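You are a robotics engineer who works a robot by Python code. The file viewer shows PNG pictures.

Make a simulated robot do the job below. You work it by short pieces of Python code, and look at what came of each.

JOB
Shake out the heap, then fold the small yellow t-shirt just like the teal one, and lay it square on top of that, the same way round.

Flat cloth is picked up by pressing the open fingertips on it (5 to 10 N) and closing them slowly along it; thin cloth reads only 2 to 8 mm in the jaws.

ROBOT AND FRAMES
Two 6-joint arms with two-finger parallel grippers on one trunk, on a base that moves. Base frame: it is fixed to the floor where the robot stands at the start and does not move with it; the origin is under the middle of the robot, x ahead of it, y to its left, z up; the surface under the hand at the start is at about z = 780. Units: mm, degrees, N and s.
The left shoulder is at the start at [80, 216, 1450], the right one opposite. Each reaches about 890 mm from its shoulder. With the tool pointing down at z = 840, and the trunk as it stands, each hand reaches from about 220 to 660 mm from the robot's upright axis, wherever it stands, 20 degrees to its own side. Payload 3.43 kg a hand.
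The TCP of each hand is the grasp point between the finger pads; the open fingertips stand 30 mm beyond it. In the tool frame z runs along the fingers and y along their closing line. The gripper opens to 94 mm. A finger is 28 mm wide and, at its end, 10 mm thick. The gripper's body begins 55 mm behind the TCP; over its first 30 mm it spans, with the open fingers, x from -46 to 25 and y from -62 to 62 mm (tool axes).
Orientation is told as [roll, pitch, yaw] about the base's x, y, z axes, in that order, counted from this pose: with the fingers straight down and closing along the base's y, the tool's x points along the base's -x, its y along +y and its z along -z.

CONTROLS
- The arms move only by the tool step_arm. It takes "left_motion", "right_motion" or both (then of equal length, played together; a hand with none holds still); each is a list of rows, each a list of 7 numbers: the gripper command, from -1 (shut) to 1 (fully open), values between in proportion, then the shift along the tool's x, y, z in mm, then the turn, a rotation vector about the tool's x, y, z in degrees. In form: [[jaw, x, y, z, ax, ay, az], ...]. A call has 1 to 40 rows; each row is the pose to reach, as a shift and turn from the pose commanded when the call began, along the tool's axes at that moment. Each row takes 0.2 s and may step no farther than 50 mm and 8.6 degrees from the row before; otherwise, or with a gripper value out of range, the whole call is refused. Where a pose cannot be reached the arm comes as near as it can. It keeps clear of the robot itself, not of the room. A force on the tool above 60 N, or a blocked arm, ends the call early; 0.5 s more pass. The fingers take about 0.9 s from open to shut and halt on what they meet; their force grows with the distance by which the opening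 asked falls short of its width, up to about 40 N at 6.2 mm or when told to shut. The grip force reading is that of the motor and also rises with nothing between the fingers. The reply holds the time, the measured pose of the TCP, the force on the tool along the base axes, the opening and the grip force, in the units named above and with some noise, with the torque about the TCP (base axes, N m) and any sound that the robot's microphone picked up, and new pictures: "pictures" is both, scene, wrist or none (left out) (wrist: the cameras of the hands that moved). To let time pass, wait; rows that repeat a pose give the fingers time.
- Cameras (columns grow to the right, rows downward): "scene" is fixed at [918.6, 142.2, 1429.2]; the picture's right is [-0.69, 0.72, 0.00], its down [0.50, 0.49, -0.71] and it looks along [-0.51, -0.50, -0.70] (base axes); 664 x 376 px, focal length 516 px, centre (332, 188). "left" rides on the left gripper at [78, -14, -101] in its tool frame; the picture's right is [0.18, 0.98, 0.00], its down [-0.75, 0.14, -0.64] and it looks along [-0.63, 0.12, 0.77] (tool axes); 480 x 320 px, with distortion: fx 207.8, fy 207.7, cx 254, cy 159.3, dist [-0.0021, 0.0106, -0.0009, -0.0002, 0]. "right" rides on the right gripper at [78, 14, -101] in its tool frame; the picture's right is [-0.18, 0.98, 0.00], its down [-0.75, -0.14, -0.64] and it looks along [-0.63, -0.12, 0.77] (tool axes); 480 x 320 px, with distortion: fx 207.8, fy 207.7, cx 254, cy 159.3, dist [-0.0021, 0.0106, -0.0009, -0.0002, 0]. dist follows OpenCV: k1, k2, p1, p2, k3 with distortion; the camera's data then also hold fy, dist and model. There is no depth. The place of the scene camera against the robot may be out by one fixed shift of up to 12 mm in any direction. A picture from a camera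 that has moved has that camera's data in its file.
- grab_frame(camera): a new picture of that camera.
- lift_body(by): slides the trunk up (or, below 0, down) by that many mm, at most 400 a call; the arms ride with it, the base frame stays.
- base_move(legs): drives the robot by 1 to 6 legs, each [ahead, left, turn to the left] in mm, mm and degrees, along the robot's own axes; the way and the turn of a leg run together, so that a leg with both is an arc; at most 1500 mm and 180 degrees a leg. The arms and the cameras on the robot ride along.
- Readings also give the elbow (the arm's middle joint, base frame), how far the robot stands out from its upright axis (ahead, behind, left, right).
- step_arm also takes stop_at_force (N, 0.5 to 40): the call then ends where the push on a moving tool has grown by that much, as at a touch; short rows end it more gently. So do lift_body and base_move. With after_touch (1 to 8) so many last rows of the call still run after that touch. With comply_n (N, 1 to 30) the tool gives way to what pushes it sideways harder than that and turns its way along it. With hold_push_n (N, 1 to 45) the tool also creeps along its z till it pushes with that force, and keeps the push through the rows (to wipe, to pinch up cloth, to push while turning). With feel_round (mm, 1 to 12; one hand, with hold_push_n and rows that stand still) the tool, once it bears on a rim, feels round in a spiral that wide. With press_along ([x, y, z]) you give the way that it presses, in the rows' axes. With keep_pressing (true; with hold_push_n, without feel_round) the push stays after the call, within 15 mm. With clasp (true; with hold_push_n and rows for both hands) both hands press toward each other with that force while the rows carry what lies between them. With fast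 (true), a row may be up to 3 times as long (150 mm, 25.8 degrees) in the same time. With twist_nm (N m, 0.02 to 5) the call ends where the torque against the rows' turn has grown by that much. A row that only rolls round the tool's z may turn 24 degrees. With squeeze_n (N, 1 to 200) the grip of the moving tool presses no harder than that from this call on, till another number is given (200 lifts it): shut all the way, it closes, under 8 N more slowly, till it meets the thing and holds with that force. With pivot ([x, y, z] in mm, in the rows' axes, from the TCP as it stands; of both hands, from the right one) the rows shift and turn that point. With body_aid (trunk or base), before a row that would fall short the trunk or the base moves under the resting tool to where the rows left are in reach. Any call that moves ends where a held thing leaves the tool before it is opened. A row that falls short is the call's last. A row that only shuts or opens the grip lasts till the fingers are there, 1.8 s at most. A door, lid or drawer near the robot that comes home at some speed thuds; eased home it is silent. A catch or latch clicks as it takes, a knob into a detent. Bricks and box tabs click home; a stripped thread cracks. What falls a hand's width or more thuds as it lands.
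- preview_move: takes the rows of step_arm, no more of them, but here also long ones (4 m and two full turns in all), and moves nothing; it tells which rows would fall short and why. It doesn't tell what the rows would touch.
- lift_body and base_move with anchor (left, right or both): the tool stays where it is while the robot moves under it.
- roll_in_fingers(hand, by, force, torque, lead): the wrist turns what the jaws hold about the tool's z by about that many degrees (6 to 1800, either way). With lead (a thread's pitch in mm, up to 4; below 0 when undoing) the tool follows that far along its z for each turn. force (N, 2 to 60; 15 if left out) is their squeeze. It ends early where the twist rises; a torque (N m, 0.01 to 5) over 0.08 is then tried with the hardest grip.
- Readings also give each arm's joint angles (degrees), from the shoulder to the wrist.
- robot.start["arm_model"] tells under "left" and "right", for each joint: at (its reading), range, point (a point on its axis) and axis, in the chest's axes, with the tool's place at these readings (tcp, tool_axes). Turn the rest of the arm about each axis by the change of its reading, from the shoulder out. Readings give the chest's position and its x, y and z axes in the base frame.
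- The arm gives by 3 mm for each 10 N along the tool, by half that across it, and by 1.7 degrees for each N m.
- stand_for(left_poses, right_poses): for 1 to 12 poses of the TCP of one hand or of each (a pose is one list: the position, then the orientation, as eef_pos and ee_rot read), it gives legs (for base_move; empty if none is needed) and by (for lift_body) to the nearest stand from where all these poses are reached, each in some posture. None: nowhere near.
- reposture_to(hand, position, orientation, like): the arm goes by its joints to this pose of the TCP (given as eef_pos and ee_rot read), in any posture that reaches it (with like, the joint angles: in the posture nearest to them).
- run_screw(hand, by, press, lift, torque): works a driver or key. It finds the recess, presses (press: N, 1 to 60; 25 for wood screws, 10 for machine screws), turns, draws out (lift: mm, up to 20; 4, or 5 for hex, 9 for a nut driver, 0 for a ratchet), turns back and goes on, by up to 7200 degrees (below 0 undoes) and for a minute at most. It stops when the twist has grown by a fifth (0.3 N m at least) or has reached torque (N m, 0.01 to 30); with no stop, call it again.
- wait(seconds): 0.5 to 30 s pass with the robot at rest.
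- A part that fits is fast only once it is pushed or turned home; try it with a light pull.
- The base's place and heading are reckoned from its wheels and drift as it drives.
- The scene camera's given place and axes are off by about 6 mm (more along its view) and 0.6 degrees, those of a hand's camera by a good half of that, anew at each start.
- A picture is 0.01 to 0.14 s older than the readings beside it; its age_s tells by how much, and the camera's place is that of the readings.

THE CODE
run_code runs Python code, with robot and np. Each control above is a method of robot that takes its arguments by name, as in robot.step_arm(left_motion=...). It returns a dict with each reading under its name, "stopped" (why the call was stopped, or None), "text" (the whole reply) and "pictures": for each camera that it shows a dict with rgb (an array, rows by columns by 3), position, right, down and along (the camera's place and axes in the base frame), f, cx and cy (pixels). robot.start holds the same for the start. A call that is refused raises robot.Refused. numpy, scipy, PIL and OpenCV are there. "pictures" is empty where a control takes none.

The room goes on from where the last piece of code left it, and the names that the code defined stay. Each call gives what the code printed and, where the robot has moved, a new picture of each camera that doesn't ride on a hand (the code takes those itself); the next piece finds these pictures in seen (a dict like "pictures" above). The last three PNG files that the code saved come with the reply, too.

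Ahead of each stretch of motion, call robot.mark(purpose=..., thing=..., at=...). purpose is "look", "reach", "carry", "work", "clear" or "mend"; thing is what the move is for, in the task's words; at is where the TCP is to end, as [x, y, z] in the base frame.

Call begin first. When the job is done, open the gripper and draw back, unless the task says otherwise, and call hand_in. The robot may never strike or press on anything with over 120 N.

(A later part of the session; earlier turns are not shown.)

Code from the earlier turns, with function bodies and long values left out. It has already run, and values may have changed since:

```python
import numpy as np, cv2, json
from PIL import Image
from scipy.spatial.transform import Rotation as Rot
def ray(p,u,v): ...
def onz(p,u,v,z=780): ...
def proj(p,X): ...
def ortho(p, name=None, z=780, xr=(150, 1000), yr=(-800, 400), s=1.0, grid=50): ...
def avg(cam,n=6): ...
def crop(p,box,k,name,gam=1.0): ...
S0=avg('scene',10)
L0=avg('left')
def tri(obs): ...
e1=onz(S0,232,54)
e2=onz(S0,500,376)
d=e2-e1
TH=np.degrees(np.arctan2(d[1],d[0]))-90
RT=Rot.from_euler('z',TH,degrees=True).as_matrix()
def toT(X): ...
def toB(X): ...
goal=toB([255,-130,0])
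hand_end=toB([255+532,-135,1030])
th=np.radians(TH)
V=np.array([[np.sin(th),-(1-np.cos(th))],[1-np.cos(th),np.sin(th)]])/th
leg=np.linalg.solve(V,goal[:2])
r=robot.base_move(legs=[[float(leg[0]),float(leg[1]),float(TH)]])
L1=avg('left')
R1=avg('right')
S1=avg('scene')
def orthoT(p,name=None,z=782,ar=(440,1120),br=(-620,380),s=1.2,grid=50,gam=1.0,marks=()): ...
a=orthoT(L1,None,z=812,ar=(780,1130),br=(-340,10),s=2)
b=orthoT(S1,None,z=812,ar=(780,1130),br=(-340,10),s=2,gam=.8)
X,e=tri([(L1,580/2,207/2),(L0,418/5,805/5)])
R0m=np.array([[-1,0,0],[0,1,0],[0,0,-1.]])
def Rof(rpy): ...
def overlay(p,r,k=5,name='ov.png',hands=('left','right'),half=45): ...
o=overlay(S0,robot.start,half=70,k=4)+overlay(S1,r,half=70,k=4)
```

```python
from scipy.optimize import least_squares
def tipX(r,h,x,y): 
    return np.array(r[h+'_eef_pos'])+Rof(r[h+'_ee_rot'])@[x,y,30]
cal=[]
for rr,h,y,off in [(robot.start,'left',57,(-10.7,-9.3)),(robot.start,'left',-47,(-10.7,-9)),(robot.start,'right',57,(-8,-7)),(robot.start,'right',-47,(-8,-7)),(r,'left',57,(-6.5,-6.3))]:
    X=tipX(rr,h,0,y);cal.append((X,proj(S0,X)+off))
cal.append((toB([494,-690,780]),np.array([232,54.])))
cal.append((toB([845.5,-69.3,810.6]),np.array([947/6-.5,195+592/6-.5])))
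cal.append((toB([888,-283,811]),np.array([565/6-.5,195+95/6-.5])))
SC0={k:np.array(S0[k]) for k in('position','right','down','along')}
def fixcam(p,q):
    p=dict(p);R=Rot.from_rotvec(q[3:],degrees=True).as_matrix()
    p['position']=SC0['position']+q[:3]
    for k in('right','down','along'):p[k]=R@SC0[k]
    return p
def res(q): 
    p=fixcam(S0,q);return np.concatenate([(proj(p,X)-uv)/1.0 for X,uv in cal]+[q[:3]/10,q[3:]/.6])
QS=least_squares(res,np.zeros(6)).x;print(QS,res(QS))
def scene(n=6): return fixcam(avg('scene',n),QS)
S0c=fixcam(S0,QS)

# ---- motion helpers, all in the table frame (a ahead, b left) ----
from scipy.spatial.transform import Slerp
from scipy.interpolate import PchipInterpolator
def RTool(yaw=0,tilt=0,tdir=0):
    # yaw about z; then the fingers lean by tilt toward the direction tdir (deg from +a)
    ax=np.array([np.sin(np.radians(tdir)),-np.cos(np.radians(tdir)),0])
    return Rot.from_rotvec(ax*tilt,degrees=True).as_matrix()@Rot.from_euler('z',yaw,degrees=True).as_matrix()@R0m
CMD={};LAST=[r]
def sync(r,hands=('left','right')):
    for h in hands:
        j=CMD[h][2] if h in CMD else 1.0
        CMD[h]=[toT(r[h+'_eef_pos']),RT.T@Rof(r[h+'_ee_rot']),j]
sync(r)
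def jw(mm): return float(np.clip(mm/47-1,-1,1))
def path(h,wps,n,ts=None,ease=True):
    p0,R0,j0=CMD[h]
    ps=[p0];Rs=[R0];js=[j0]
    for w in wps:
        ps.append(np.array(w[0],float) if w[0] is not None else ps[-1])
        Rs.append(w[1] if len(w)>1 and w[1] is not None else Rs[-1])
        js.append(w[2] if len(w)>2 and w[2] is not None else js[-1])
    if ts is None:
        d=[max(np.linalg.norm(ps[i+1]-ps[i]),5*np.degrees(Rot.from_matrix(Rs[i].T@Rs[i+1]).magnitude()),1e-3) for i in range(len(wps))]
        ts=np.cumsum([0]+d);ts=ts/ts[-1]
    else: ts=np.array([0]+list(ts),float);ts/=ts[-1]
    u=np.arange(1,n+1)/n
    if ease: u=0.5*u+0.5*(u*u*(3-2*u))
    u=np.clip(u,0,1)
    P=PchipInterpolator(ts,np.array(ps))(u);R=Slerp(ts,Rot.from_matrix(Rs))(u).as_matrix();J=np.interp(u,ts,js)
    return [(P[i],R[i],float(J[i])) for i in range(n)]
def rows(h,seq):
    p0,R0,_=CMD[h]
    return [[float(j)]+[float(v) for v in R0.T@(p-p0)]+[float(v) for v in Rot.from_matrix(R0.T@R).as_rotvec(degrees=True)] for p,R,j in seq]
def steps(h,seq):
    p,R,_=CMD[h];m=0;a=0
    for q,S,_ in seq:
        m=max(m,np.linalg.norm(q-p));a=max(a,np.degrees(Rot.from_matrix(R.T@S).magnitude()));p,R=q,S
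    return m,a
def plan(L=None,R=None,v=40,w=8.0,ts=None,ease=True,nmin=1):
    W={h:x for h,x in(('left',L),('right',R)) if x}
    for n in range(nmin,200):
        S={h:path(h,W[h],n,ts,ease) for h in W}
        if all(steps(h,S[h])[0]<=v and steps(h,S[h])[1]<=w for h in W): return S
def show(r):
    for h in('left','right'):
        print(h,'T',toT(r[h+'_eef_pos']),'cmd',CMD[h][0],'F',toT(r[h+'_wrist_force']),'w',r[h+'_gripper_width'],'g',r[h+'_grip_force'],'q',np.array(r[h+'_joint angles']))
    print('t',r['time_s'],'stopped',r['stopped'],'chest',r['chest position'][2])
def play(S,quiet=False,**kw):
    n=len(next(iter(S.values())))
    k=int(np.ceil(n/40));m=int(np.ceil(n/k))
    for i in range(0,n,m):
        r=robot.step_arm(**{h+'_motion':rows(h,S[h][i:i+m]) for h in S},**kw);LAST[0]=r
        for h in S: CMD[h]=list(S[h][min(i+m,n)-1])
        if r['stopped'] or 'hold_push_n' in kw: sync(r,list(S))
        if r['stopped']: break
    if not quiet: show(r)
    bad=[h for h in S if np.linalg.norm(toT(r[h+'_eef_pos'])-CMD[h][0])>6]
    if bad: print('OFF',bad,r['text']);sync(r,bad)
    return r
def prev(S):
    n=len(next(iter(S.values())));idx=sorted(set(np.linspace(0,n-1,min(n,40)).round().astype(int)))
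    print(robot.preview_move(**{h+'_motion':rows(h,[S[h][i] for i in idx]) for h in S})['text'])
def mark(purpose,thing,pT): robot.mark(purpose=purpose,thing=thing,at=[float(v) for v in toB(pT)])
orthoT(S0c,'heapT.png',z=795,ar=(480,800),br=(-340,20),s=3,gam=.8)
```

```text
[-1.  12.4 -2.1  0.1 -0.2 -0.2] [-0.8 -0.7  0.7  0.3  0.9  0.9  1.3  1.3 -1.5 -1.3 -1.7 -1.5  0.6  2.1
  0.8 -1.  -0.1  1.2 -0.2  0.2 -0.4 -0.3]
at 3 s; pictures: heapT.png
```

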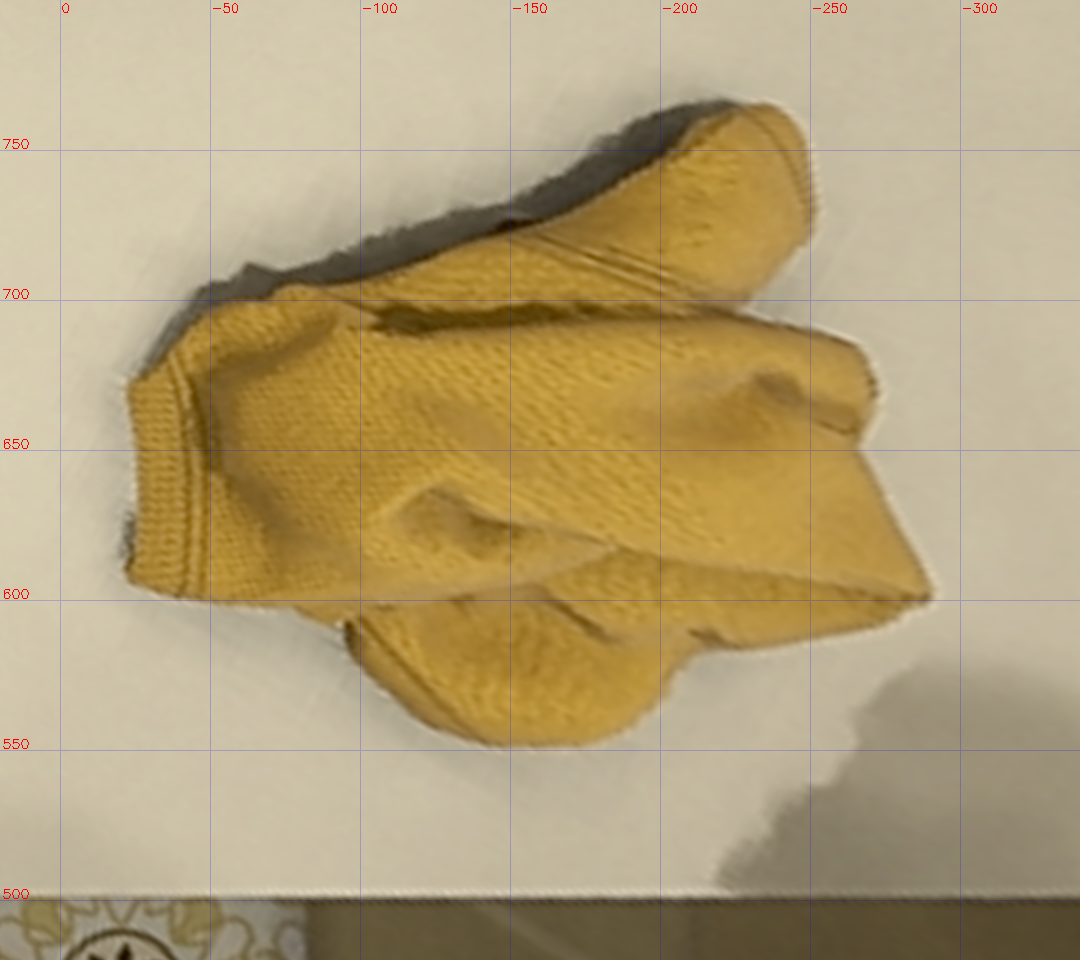

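```python
S=plan(L=[([600,-20,950],RTool(0),1)],R=[([630,-300,950],RTool(0),1)])
prev(S)
mark("reach","yellow t-shirt heap",[600,-20,950])
r=play(S)
L2=avg('left');R2=avg('right')
def big(p,name,k=3,rot=True,gam=1.0,box=(0,0,480,230)):
    im=Image.fromarray(p['rgb']).crop(box);im=im.resize((im.width*k,im.height*k),Image.BICUBIC)
    a=(255*(np.array(im)/255.)**gam).astype(np.uint8);Image.fromarray(a).save(name)
big(L2,'l2.png');big(R2,'r2.png',gam=.8)
```

```text
every row is in reach
left T [599.4 -19.3 950.5] cmd [600. -20. 950.] F [ 0.3  0.8 -0.2] w 94.0 g 0.1 q [ -21.3  -10.8    0.   119.9    0.1 -108.8   21.9]
right T [ 629.1 -299.6  950.1] cmd [ 630. -300.  950.] F [-0.8 -1.7 -0.6] w 94.0 g 0.1 q [  -9.6   -8.2    0.   117.4   -0.3 -109.     9.5]
t 5.4 stopped None chest 1450.0
at 5 s; pictures: scene, l2.png, r2.png
```

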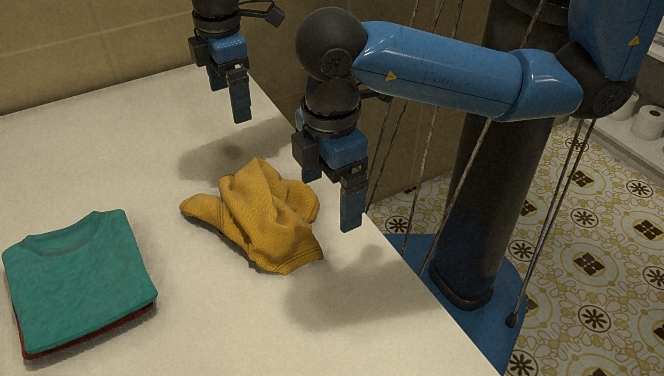

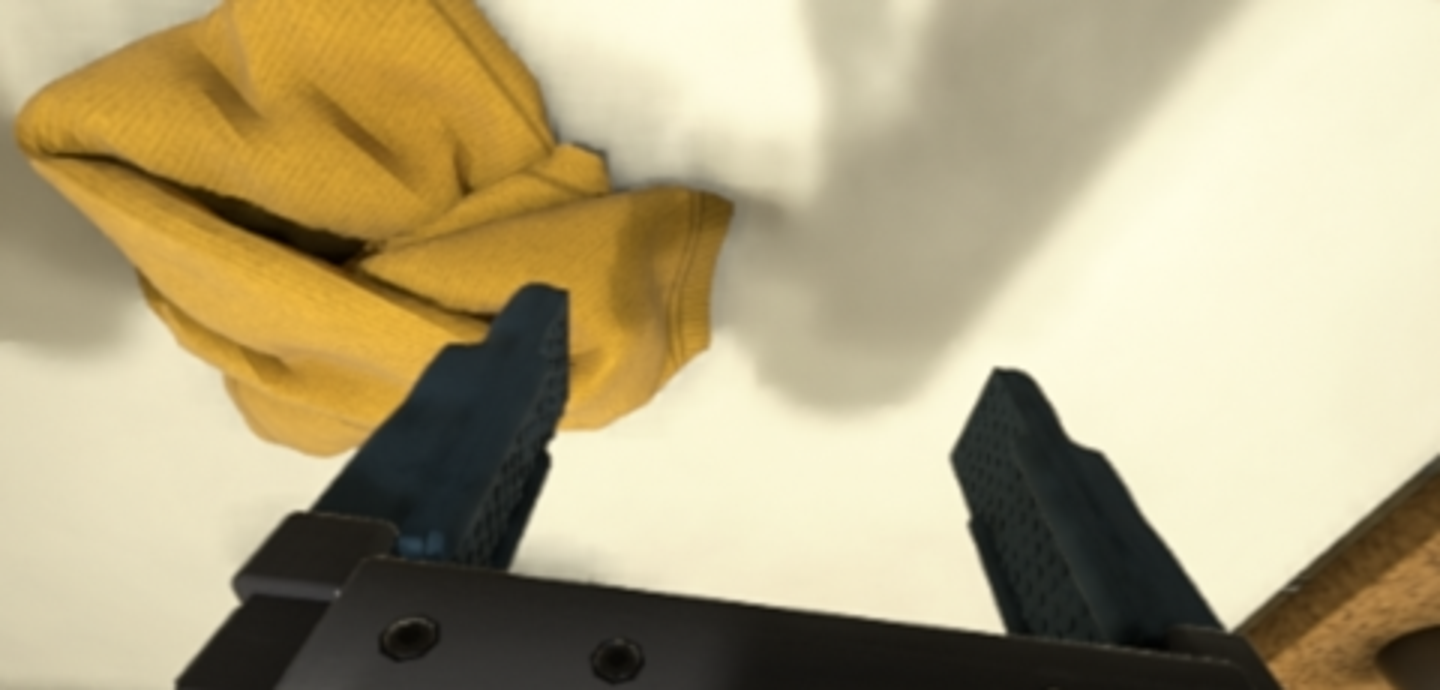

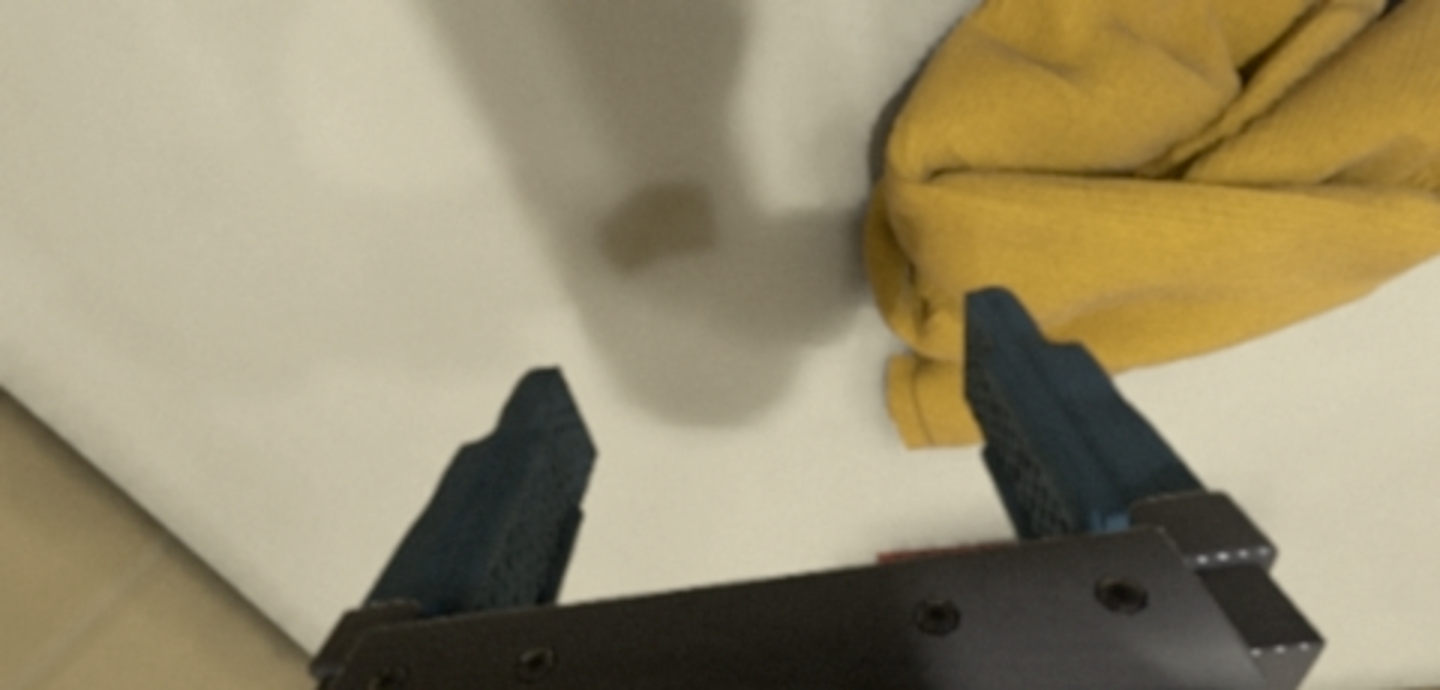

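```python
for nm,obs in [('collar near',[(S0c,165+950/6-.5,140+712/6-.5),(L2,733/3-.5,207/3-.5),(L0,618/5-.5,250/5-.5)]),
               ('collar far',[(S0c,165+722/6-.5,140+810/6-.5),(L2,709/3-.5,347/3-.5),(L0,598/5-.5,437/5-.5)]),
               ('peak',[(S0c,165+548/6-.5,140+103/6-.5),(L2,25/3,150/3),(R2,915/3,178/3)]),
               ('cuff far',[(S0c,165+88/6-.5,140+402/6-.5),(R2,908/3,447/3),(L1,362/2,31/2)]),
               ('cuff far2',[(S0c,165+88/6-.5,140+402/6-.5),(R1,932/2,193/2)]),
               ('hemline far',[(S0c,165+103/6-.5,140+420/6-.5),(R2,930/3,446/3),(L1,381/2,32/2)]),
               ]:
    X,e=tri(obs);print(nm,toT(X),np.array(e))
ims=[orthoT(p,None,z=805,ar=(640,820),br=(-300,-100),s=3.3,grid=20,gam=g) for p,g in((S0c,.8),(L1,1),(R2,.9),(R1,.8))]
Image.fromarray(np.vstack([np.hstack(ims[:2]),np.hstack(ims[2:])])).save('sl.png')
```

```text
collar near [602.  -31.4 780.5] [0.4 1.6 1.7]
collar far [667.3 -32.5 780.8] [0.6 1.9 2.1]
peak [ 614.8 -246.9  835. ] [1.2 1.4 0.6]
cuff far [ 762.8 -245.3  786.4] [0.6 1.  1.5]
cuff far2 [ 762.7 -243.9  787.6] [0.9 0.9]
hemline far [ 761.4 -233.2  789.2] [0.9 2.2 3. ]
at 5 s; pictures: sl.png
```

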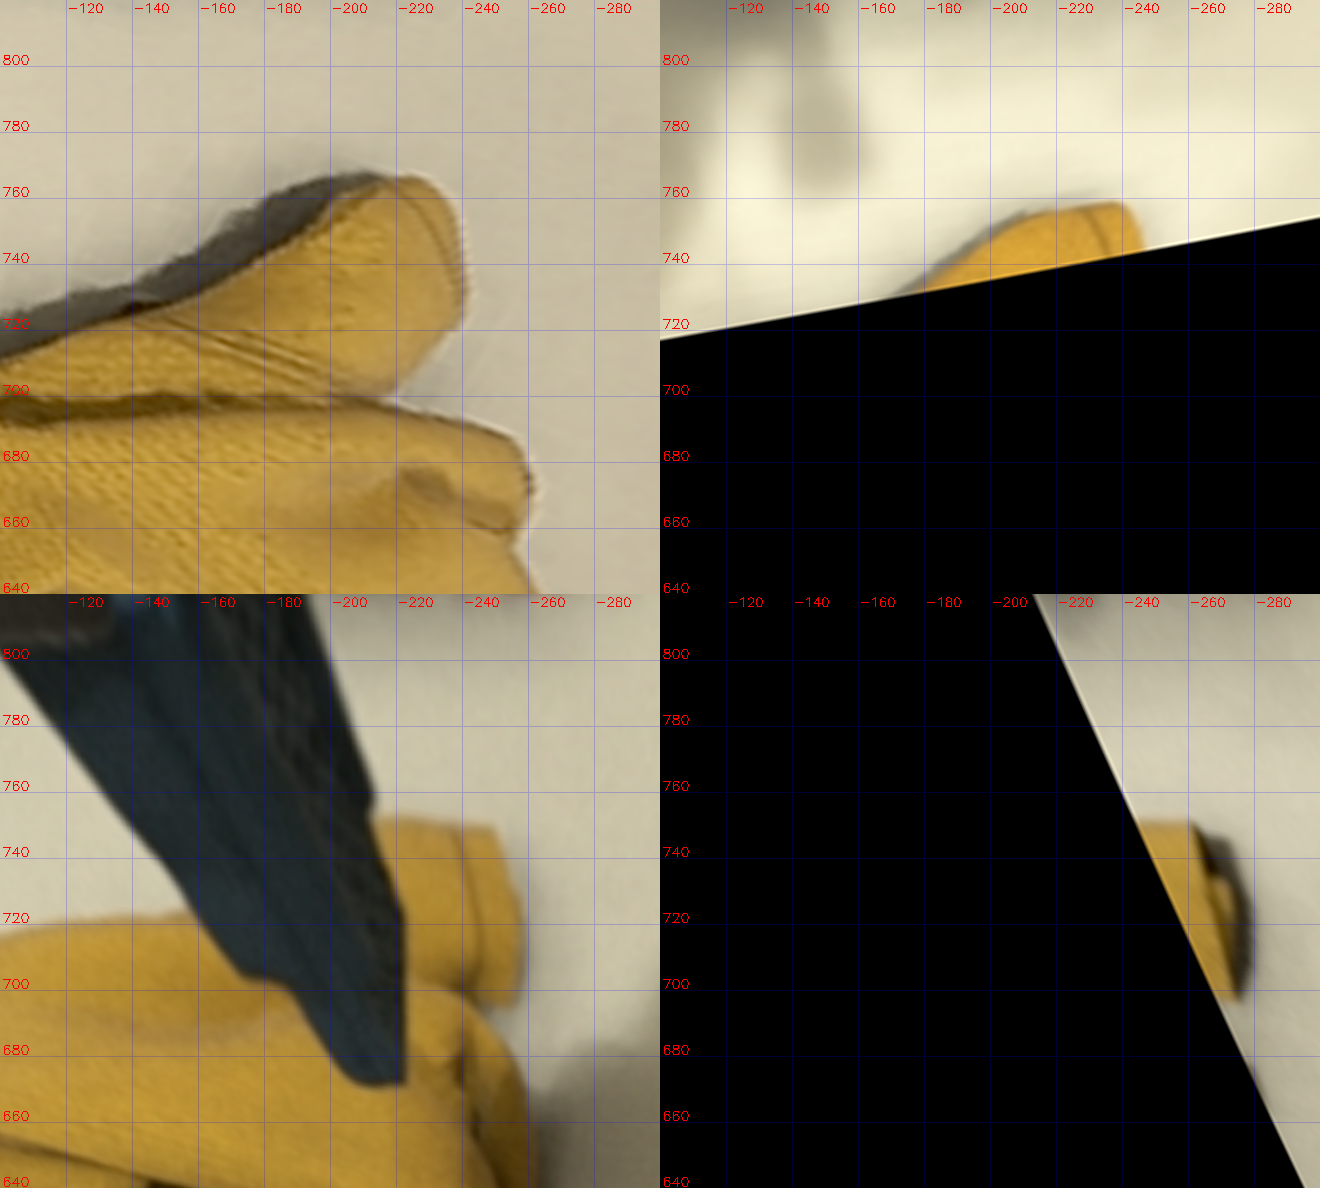

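```python
S=plan(L=[([630,-42,905],RTool(70),jw(55)),([635,-46,850],RTool(90),jw(42))],R=[([725,-222,920],RTool(92),jw(60)),([738,-210,865],RTool(114),jw(54))],ts=[.72,1],w=8.4)
prev(S)
mark("reach","yellow t-shirt collar and sleeve",[635,-46,812])
r=play(S)
L3=avg('left',3);R3=avg('right',3)
big(L3,'l3.png',2);big(R3,'r3.png',2,gam=.8)
```

```text
every row is in reach
left T [634.6 -45.5 849.6] cmd [635. -46. 850.] F [-1.1 -1.4 -0.9] w 42.0 g 0.0 q [-23.5  -4.9   0.   95.9  -0.1 -91.2 113.8]
right T [ 737.6 -209.5  865.5] cmd [ 738. -210.  865.] F [-1.6 -1.1  1.9] w 55.0 g 0.0 q [-19.2  11.2   0.   79.9  -0.1 -91.1 -95.3]
t 9.8 stopped None chest 1450.0
at 10 s; pictures: scene, l3.png, r3.png
```

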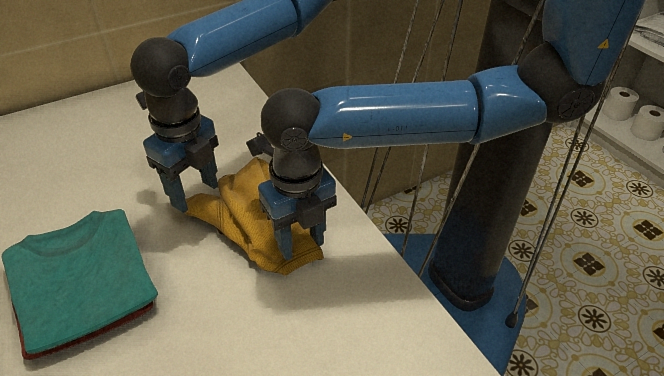

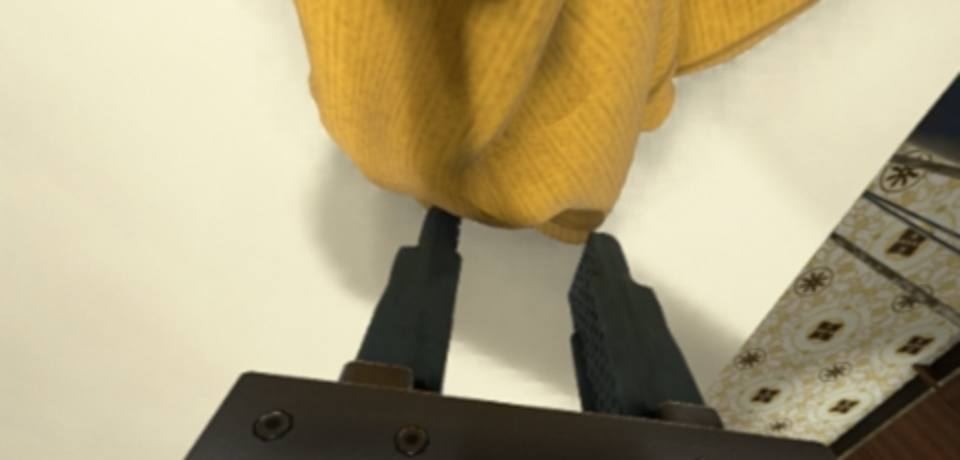

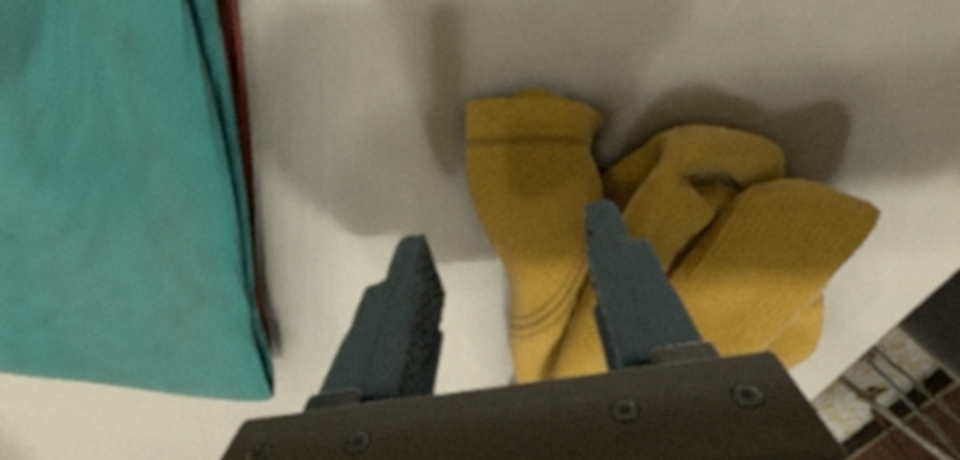

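```python
S=plan(L=[([635,-44,818],RTool(90),jw(42))],R=[([737,-212,820],RTool(114),jw(54))],v=15)
r=play(S)
def pinch(hs,f=7,pre=4,n=7,post=2,**kw):
    S={}
    for h in hs:
        p,R,j=CMD[h]
        S[h]=[(p,R,j)]*pre+[(p,R,j+(-1-j)*(i+1)/n) for i in range(n)]+[(p,R,-1)]*post
    return play(S,hold_push_n=f,**kw)
r=pinch(['left','right'],pre=5)
print(r['text'])
L4=avg('left',3);R4=avg('right',3)
big(L4,'l4.png',2);big(R4,'r4.png',2,gam=.8)
```

```text
left T [634.5 -43.9 817.9] cmd [635. -44. 818.] F [0.6 0.3 0.7] w 42.0 g 0.1 q [-23.2  -4.2   0.   89.5  -0.1 -85.4 113.5]
right T [ 736.7 -211.5  820.9] cmd [ 737. -212.  820.] F [-1.1 -0.1 -0.8] w 55.0 g 0.1 q [-19.   12.3   0.   70.3  -0.1 -82.6 -95.4]
t 11.0 stopped None chest 1450.1
left T [634.2 -43.8 813.3] cmd [634.2 -43.8 813.3] F [-1.3  1.1  7.5] w 1.9 g 40.5 q [-23.   -4.1   0.   88.5   0.2 -84.3 113.5]
right T [ 736.3 -211.2  812.6] cmd [ 736.3 -211.2  812.6] F [-1.5 -1.1  7.1] w 7.6 g 9.5 q [-18.9  12.6   0.   68.1   0.  -80.5 -95.6]
t 21.0 stopped None chest 1450.1
time_s: 21.0
left_eef_pos: [595.8, -221.8, 813.3]
left_ee_rot: [-0.1, 0.2, 73.7]
left_wrist_force: [-0.9, 1.4, 7.5]
left_mean force: [-0.17, 0.65, 6.54]
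left_torque: [-0.03, -0.04, 0.06]
left_gripper_width: 1.9
left_grip_force: 40.5
left_joint angles: [-23.0, -4.1, 0.0, 88.5, 0.2, -84.3, 113.5]
left_elbow: [357.0, -21.0, 1086.0]
right_eef_pos: [646.2, -411.2, 812.6]
right_ee_rot: [-0.3, 0.0, 97.7]
right_wrist_force: [-1.7, -0.6, 7.1]
right_mean force: [-2.03, -0.75, 6.52]
right_torque: [-0.12, -0.18, 0.07]
right_gripper_width: 7.6
right_grip_force: 9.5
right_joint angles: [-18.9, 12.6, 0.0, 68.1, 0.0, -80.5, -95.6]
right_elbow: [339.0, -423.0, 1105.0]
left joints allow a turn about the tool's z of: [280.0, -50.0]
right joints allow a turn about the tool's z of: [260.0, -70.0]
trunk travel left (down, up): [-782.0, 58.0]
robot x, y, heading: [208.0, -198.5, -16.6]
stands out: [540.0, 410.0, 350.0, 340.0]
chest position: [207.9, -197.0, 1450.1]
chest axes: [[0.9571, -0.2897, 0.0011], [0.2897, 0.9571, 0.0], [-0.0011, 0.0004, 1.0]]
at 22 s; pictures: scene, l4.png, r4.png
```

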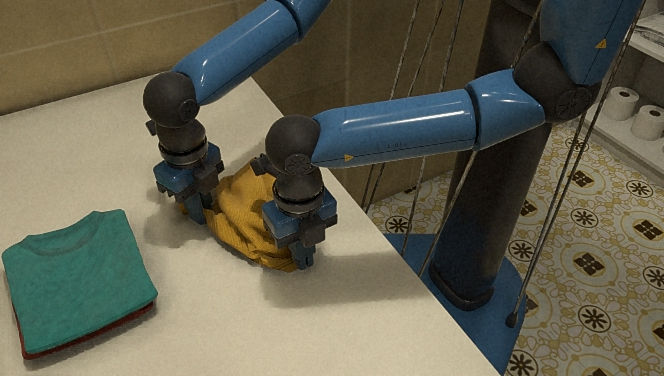

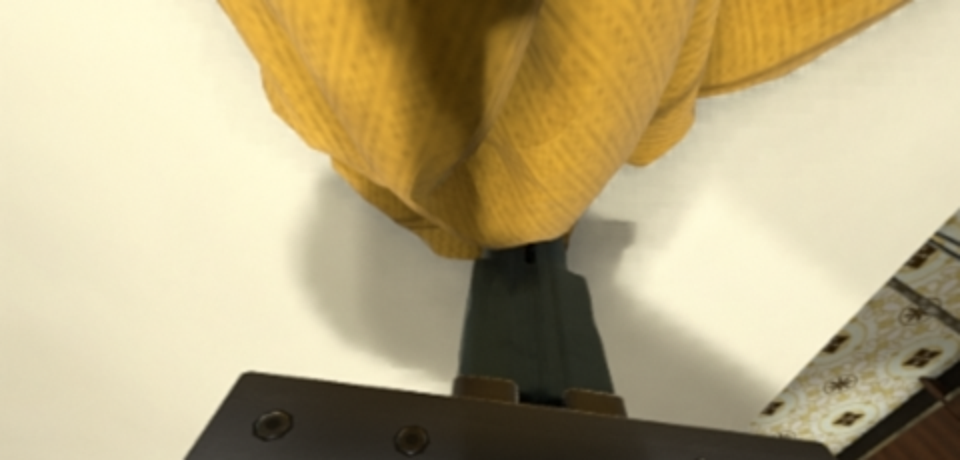

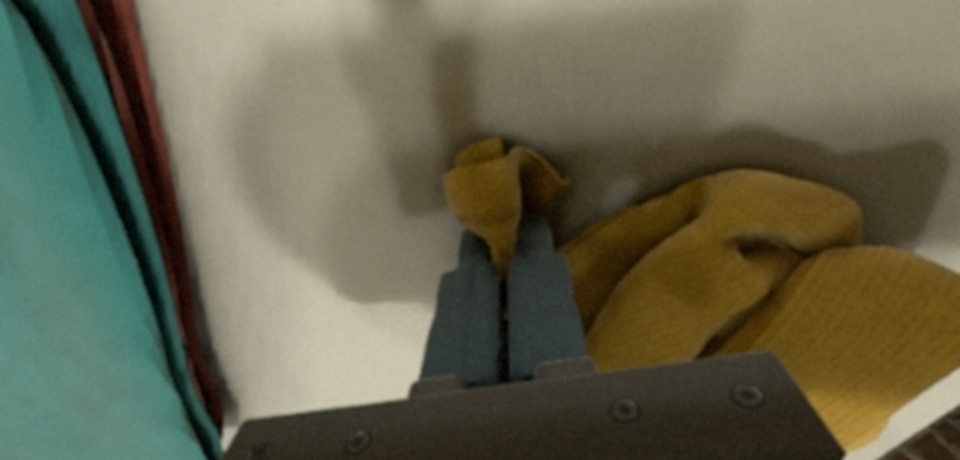

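```python
AM=robot.start['arm_model']
def fk(h,q):
    m=AM[h];R=np.eye(3);t=np.zeros(3);pts=[]
    for i in range(7):
        pt=np.array(m['point'][i]);pts.append(R@pt+t)
        if i==2: continue
        Ri=Rot.from_rotvec(np.array(m['axis'][i])*np.radians(q[i]-m['at'][i])).as_matrix()
        t=R@(pt-Ri@pt)+t;R=R@Ri
    return R@np.array(m['tcp'])+t,R@np.array(m['tool_axes']).T,pts
def chest(r=None):
    r=r or LAST[0];return toT(r['chest position']),r['robot x, y, heading'][2]-TH
IDX=[0,1,3,4,5,6]
def ik(h,p,R,q0=None,ch=None,cz=None):
    c,hd=ch or chest();c=np.array(c,float)
    if cz: c[2]=cz
    Rc=Rot.from_euler('z',hd,degrees=True).as_matrix()
    pl=Rc.T@(np.array(p,float)-c);Rl=Rc.T@R
    q0=np.array(LAST[0][h+'_joint angles'] if q0 is None else q0,float)
    rg=np.array(AM[h]['range'])[IDX]
    def f(x):
        q=np.zeros(7);q[IDX]=x;P,S,_=fk(h,q)
        return np.concatenate([P-pl,200*Rot.from_matrix(S.T@Rl).as_rotvec()])
    s=least_squares(f,np.clip(q0[IDX],rg[:,0]+.1,rg[:,1]-.1),bounds=(rg[:,0],rg[:,1]),max_nfev=40)
    q=np.zeros(7);q[IDX]=s.x
    return q,np.linalg.norm(s.fun),[Rc@x+c for x in fk(h,q)[2]]
for cz in(1450,1505):
  for a in(700,760,800):
    for tilt in(35,50):
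        ql,el,_=ik('left',[a,-25,1260],RTool(0,tilt,-15),cz=cz);qr,er,_=ik('right',[a,-235,1260],RTool(90,tilt,15),cz=cz)
        print(cz,a,tilt,ql,round(el),qr,round(er))
print(robot.grab_frame(camera='right').keys())
```

```text
1450 700 35 [ -17.8   11.4    0.   147.    -2.3 -115.    16.2] 43 [ -18.    11.4    0.   147.    -2.3 -115.   -73.8] 43
1450 700 50 [ -18.4   14.     0.   147.    -3.5 -115.    16. ] 32 [ -18.6   14.     0.   147.    -3.4 -115.   -74. ] 31
1450 760 35 [ -14.3   18.6    0.   138.7    0.4 -115.    14.7] 30 [ -14.5   18.7    0.   138.5    0.4 -115.   -75.3] 30
1450 760 50 [ -14.2   15.1    0.   143.3    0.5 -108.4   14.8] 0 [ -14.5   15.2    0.   143.1    0.5 -108.3  -75.2] 0
1450 800 35 [ -12.7   24.4    0.   130.6    1.5 -115.    14. ] 21 [ -12.9   24.6    0.   130.3    1.5 -115.   -76. ] 20
1450 800 50 [ -12.5   19.     0.   136.     1.9 -105.    13.9] 0 [ -12.7   19.1    0.   135.8    1.9 -104.9  -76.1] 0
1505 700 35 [ -17.6    6.7    0.   146.2   -1.8 -115.    16.4] 12 [ -17.8    6.8    0.   146.    -1.8 -115.   -73.6] 12
1505 700 50 [-18.2  -0.2   0.  147.   -2.8 -98.1  16.8] 16 [-18.5  -0.1   0.  147.   -2.8 -98.  -73.2] 15
1505 760 35 [ -14.3   15.4    0.   135.3    0.4 -115.    14.7] 3 [ -14.6   15.6    0.   135.1    0.4 -115.   -75.3] 3
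1505 760 50 [-14.2   5.9   0.  140.3   0.5 -96.2  14.6] 0 [-14.5   6.    0.  140.1   0.5 -96.1 -75.4] 0
1505 800 35 [ -12.7   20.3    0.   127.7    1.3 -113.    13.8] 0 [ -13.    20.4    0.   127.5    1.3 -112.9  -76.2] 0
1505 800 50 [-12.5  10.8   0.  133.3   1.8 -94.1  13.6] 0 [-12.7  10.9   0.  133.1   1.9 -94.1 -76.4] 0
dict_keys(['stopped', 'text', 'taken', 'pictures'])
at 24 s; pictures: none, as the robot has not moved
```

```python
def check(S,cz=None,ch=None,every=2):
    out={}
    for h in S:
        q=None;es=[];qs=[];pts=[]
        for p,R,_ in S[h][::every]+[S[h][-1]]:
            q,e,pt=ik(h,p,R,q,ch=ch,cz=cz);es.append(e);qs.append(q);pts.append(pt+[p])
        qs=np.array(qs);out[h]=pts
        print(h,'err',np.round(es).astype(int),'\n  min',qs.min(0),'max',qs.max(0))
    if len(out)==2:
        def segs(pt): return np.concatenate([np.linspace(pt[3],pt[5],10),np.linspace(pt[5],pt[5]+(pt[7]-pt[5])*.7,6)])
        print('arm gap',np.round([np.min(np.linalg.norm(segs(a)[:,None]-segs(b)[None],axis=-1)) for a,b in zip(out['left'],out['right'])]).astype(int))
S=plan(L=[([645,-42,900],RTool(85),-1),([720,-32,1080],RTool(40,22,-12),-1),([780,-25,1265],RTool(0,50,-12),-1)],
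       R=[([735,-215,900],RTool(112),-1),([750,-228,1080],RTool(100,22,12),-1),([780,-232,1265],RTool(90,50,12),-1)],ts=[.2,.6,1],v=35)
check(S);print(len(S['left']))
mark("work","shake out the yellow t-shirt",[780,-25,1265])
r=play(S)
def views(r=None,k=2):
    global Lc,Rc,Sc
    Lc=avg('left',3);Rc=avg('right',3);Sc=scene(5)
    a=np.hstack([np.array(Image.fromarray(p['rgb']).resize((720,480),Image.BICUBIC)) for p in(Lc,Rc)])
    Image.fromarray(a).save('hands.png')
    crop(Sc,(0,0,664,376),2,'scene2.png',.85)
views()
```

```text
left err [0 0 0 0 0 0 0 0 0 0 0] 
  min [ -23.2   -4.3    0.    90.8   -6.4 -109.2   13.2] max [-14.9  17.9   0.  139.8   0.1 -86.5 112.7]
right err [0 0 0 0 0 0 0 0 0 0 0] 
  min [ -18.6    6.7    0.    71.4   -2.8 -108.1  -95.4] max [-15.6  18.1   0.  139.5   0.  -83.1 -76.6]
arm gap [192 192 193 196 199 206 211 216 221 225 227]
20
left T [ 780.9  -26.2 1261.9] cmd [ 780.  -25. 1265.] F [ 0.2 -0.8 -2.5] w 1.9 g 40.2 q [ -14.8   17.3    0.   140.1   -2.5 -107.5   12.9]
right T [ 782.4 -231.7 1262.7] cmd [ 780. -232. 1265.] F [-2.2 -0.9 -2.4] w 7.0 g 7.1 q [ -16.    18.1    0.   139.1   -2.9 -107.5  -76.6]
t 28.8 stopped None chest 1450.0
at 31 s; pictures: scene, hands.png, scene2.png
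```

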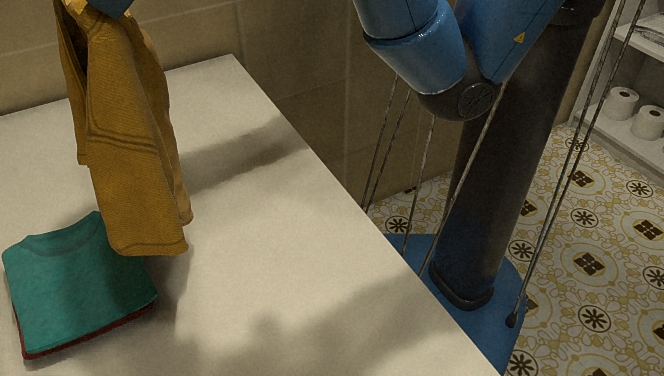

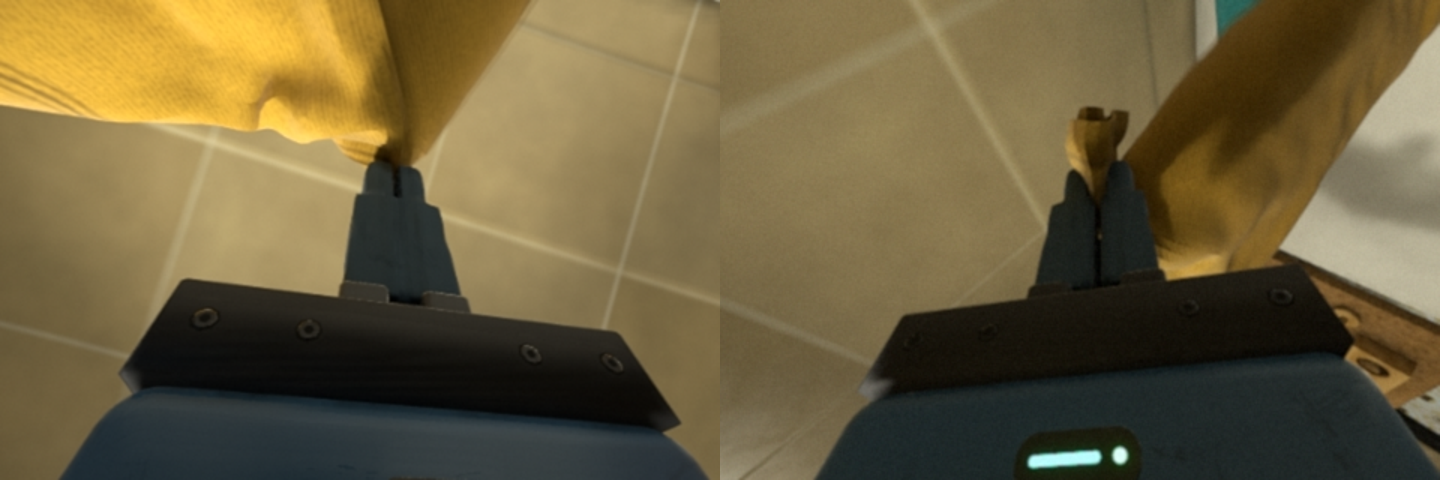

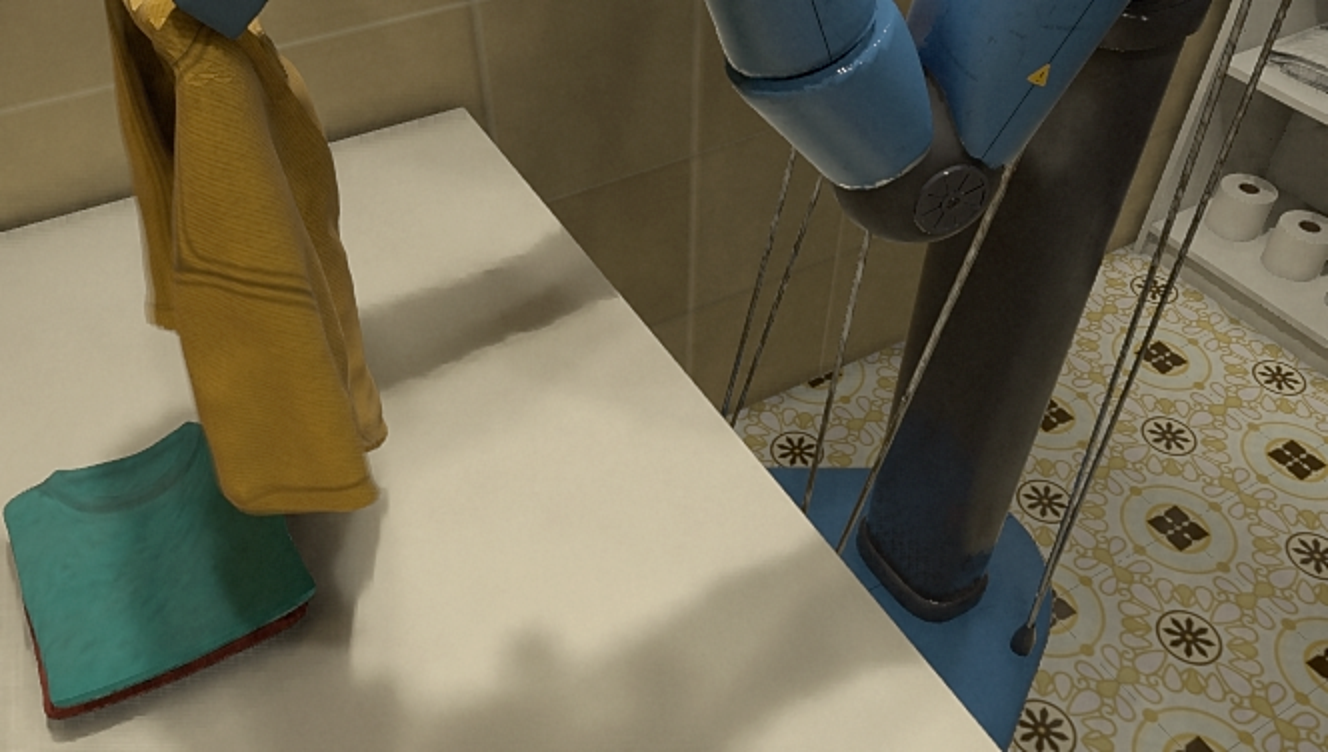

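```python
def onb(p,u,v,b):
    d=toT(ray(p,u,v));o=toT(p['position']);return o+d*(b-o[1])/d[1]
for nm,uv in [('cuff far',(235,508)),('cuff near',(375,500)),('seam top',(175,268)),('seam near',(315,295)),('hem near',(383,443)),('hem far',(155,325)),('collar tip',(175,75))]:
    print(nm,[onb(Sc,uv[0]/2,uv[1]/2,b) for b in(20,-20,-60,-150)])
crop(Sc,(30,0,230,280),4,'hang.png',.7)
```

```text
cuff far [array([ 863.7,   20. , 1014.3]), array([866.6, -20. , 971.7]), array([869.4, -60. , 929.2]), array([ 875.8, -150. ,  833.5])]
cuff near [array([797.9,  20. , 979.6]), array([793.9, -20. , 933.5]), array([790. , -60. , 887.4]), array([ 781.2, -150. ,  783.7])]
seam top [array([ 845.6,   20. , 1161.1]), array([ 846.6,  -20. , 1133.7]), array([ 847.6,  -60. , 1106.3]), array([ 849.8, -150. , 1044.6])]
seam near [array([ 796. ,   20. , 1125.8]), array([ 791.8,  -20. , 1094.8]), array([ 787.7,  -60. , 1063.8]), array([ 778.4, -150. ,  993.9])]
hem near [array([ 785.3,   20. , 1019.6]), array([780.1, -20. , 977.7]), array([774.9, -60. , 935.7]), array([ 763.1, -150. ,  841.3])]
hem far [array([ 861.6,   20. , 1136.8]), array([ 864.2,  -20. , 1107. ]), array([ 866.8,  -60. , 1077.1]), array([ 872.7, -150. , 1009.8])]
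collar tip [array([ 820. ,   20. , 1240.6]), array([ 818.3,  -20. , 1221.4]), array([ 816.7,  -60. , 1202.2]), array([ 812.9, -150. , 1158.9])]
at 31 s; pictures: hang.png
```

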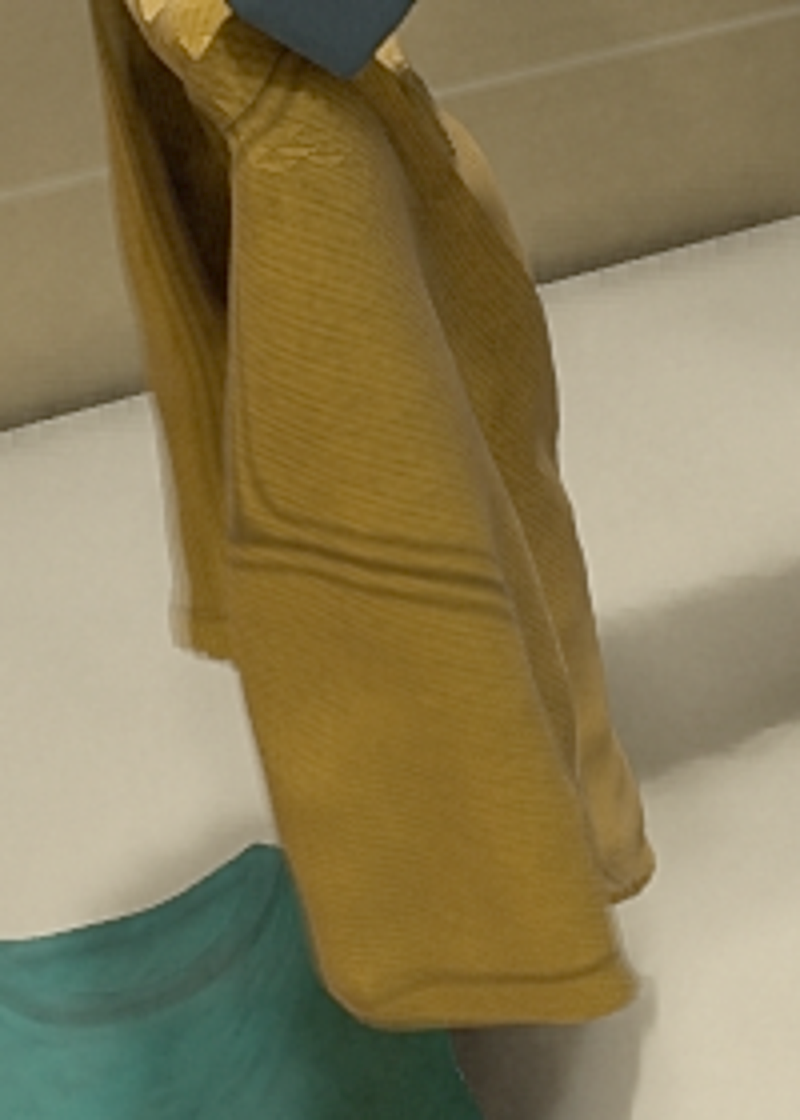

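```python
S=plan(L=[([720,-30,1190],RTool(5,40,-12),-1),([650,35,1075],RTool(24,20,-8),-1)],
       R=[([735,-236,1190],RTool(95,40,12),-1),([740,-152,1075],RTool(114,20,20),-1)],ts=[.42,1],v=25)
check(S);print(len(S['left']))
mark("work","lay the free sleeve of the yellow t-shirt out",[650,35,1075])
r=play(S)
views()
```

```text
left err [0 0 0 0 0 0 0 0] 
  min [ -19.7   -8.5    0.   139.7   -5.8 -111.5   14. ] max [  -9.4   16.5    0.   143.1   -0.6 -108.4   33.2]
right err [0 0 0 0 0 0 0 0] 
  min [ -26.8    7.     0.   117.1   -3.4 -109.2  -88.4] max [ -15.9   16.6    0.   142.1   -1.7 -108.1  -77. ]
arm gap [226 224 223 222 220 218 217 217]
13
left T [ 650.4   34.7 1071.8] cmd [ 650.   35. 1075.] F [ 1.  -0.4  0.4] w 1.9 g 40.3 q [  -9.4   -8.8    0.   139.3   -0.9 -110.7   33.3]
right T [ 740.6 -151.5 1071.8] cmd [ 740. -152. 1075.] F [-1.7  0.7 -1.7] w 7.0 g 7.3 q [ -27.1   11.1    0.   116.3   -2.5 -107.8  -88.6]
t 33.9 stopped None chest 1450.0
at 35 s; pictures: scene, hands.png, scene2.png
```

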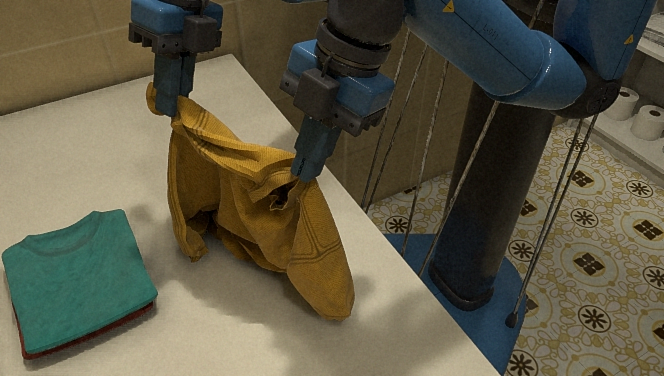

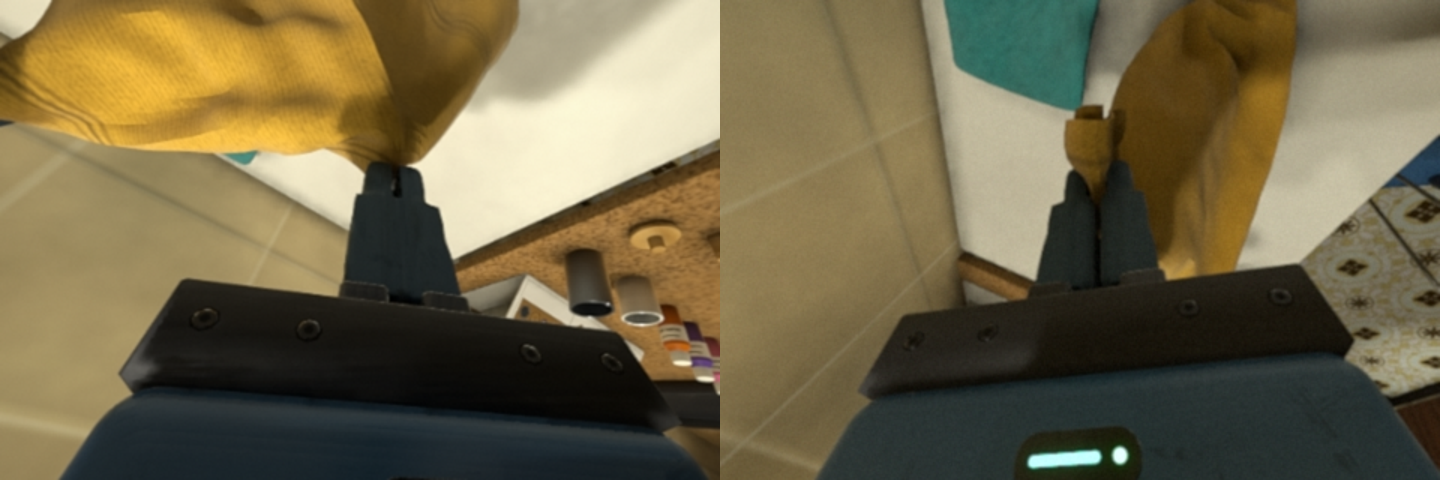

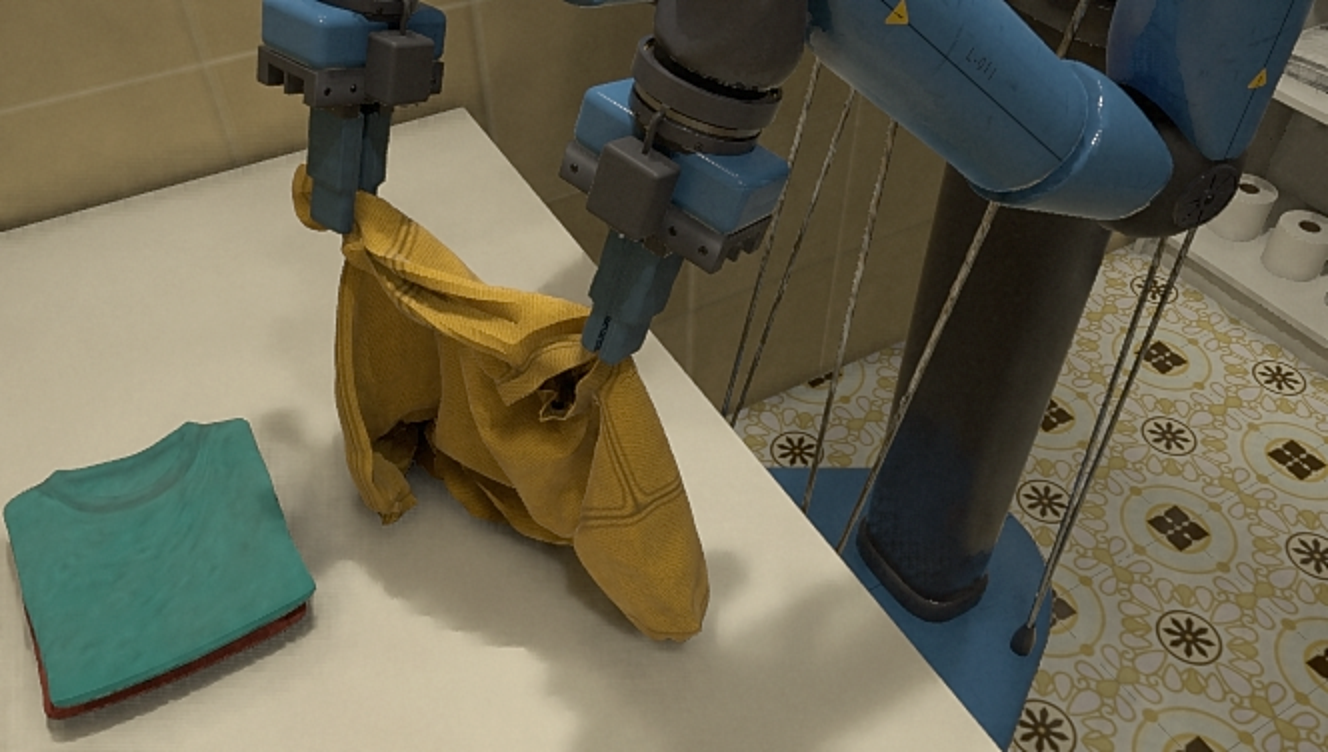

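```python
Sc=scene(8)
crop(Sc,(140,70,370,330),5,'hang.png',.65)
for nm,uv in [('cuff',(675,635)),('shoulder',(635,505)),('neck',(600,390))]:
    print(nm,[onb(Sc,uv[0]/2,uv[1]/2,b) for b in(80,60,40,20)])
```

```text
cuff [array([640.6,  80. , 798.1]), array([628.7,  60. , 759.8]), array([616.8,  40. , 721.5]), array([604.9,  20. , 683.2])]
shoulder [array([668.3,  80. , 959.6]), array([658.1,  60. , 931.1]), array([647.8,  40. , 902.6]), array([637.6,  20. , 874.1])]
neck [array([ 685.6,   80. , 1062. ]), array([ 676.5,   60. , 1039.8]), array([ 667.3,   40. , 1017.5]), array([658.1,  20. , 995.3])]
at 35 s; pictures: hang.png
```

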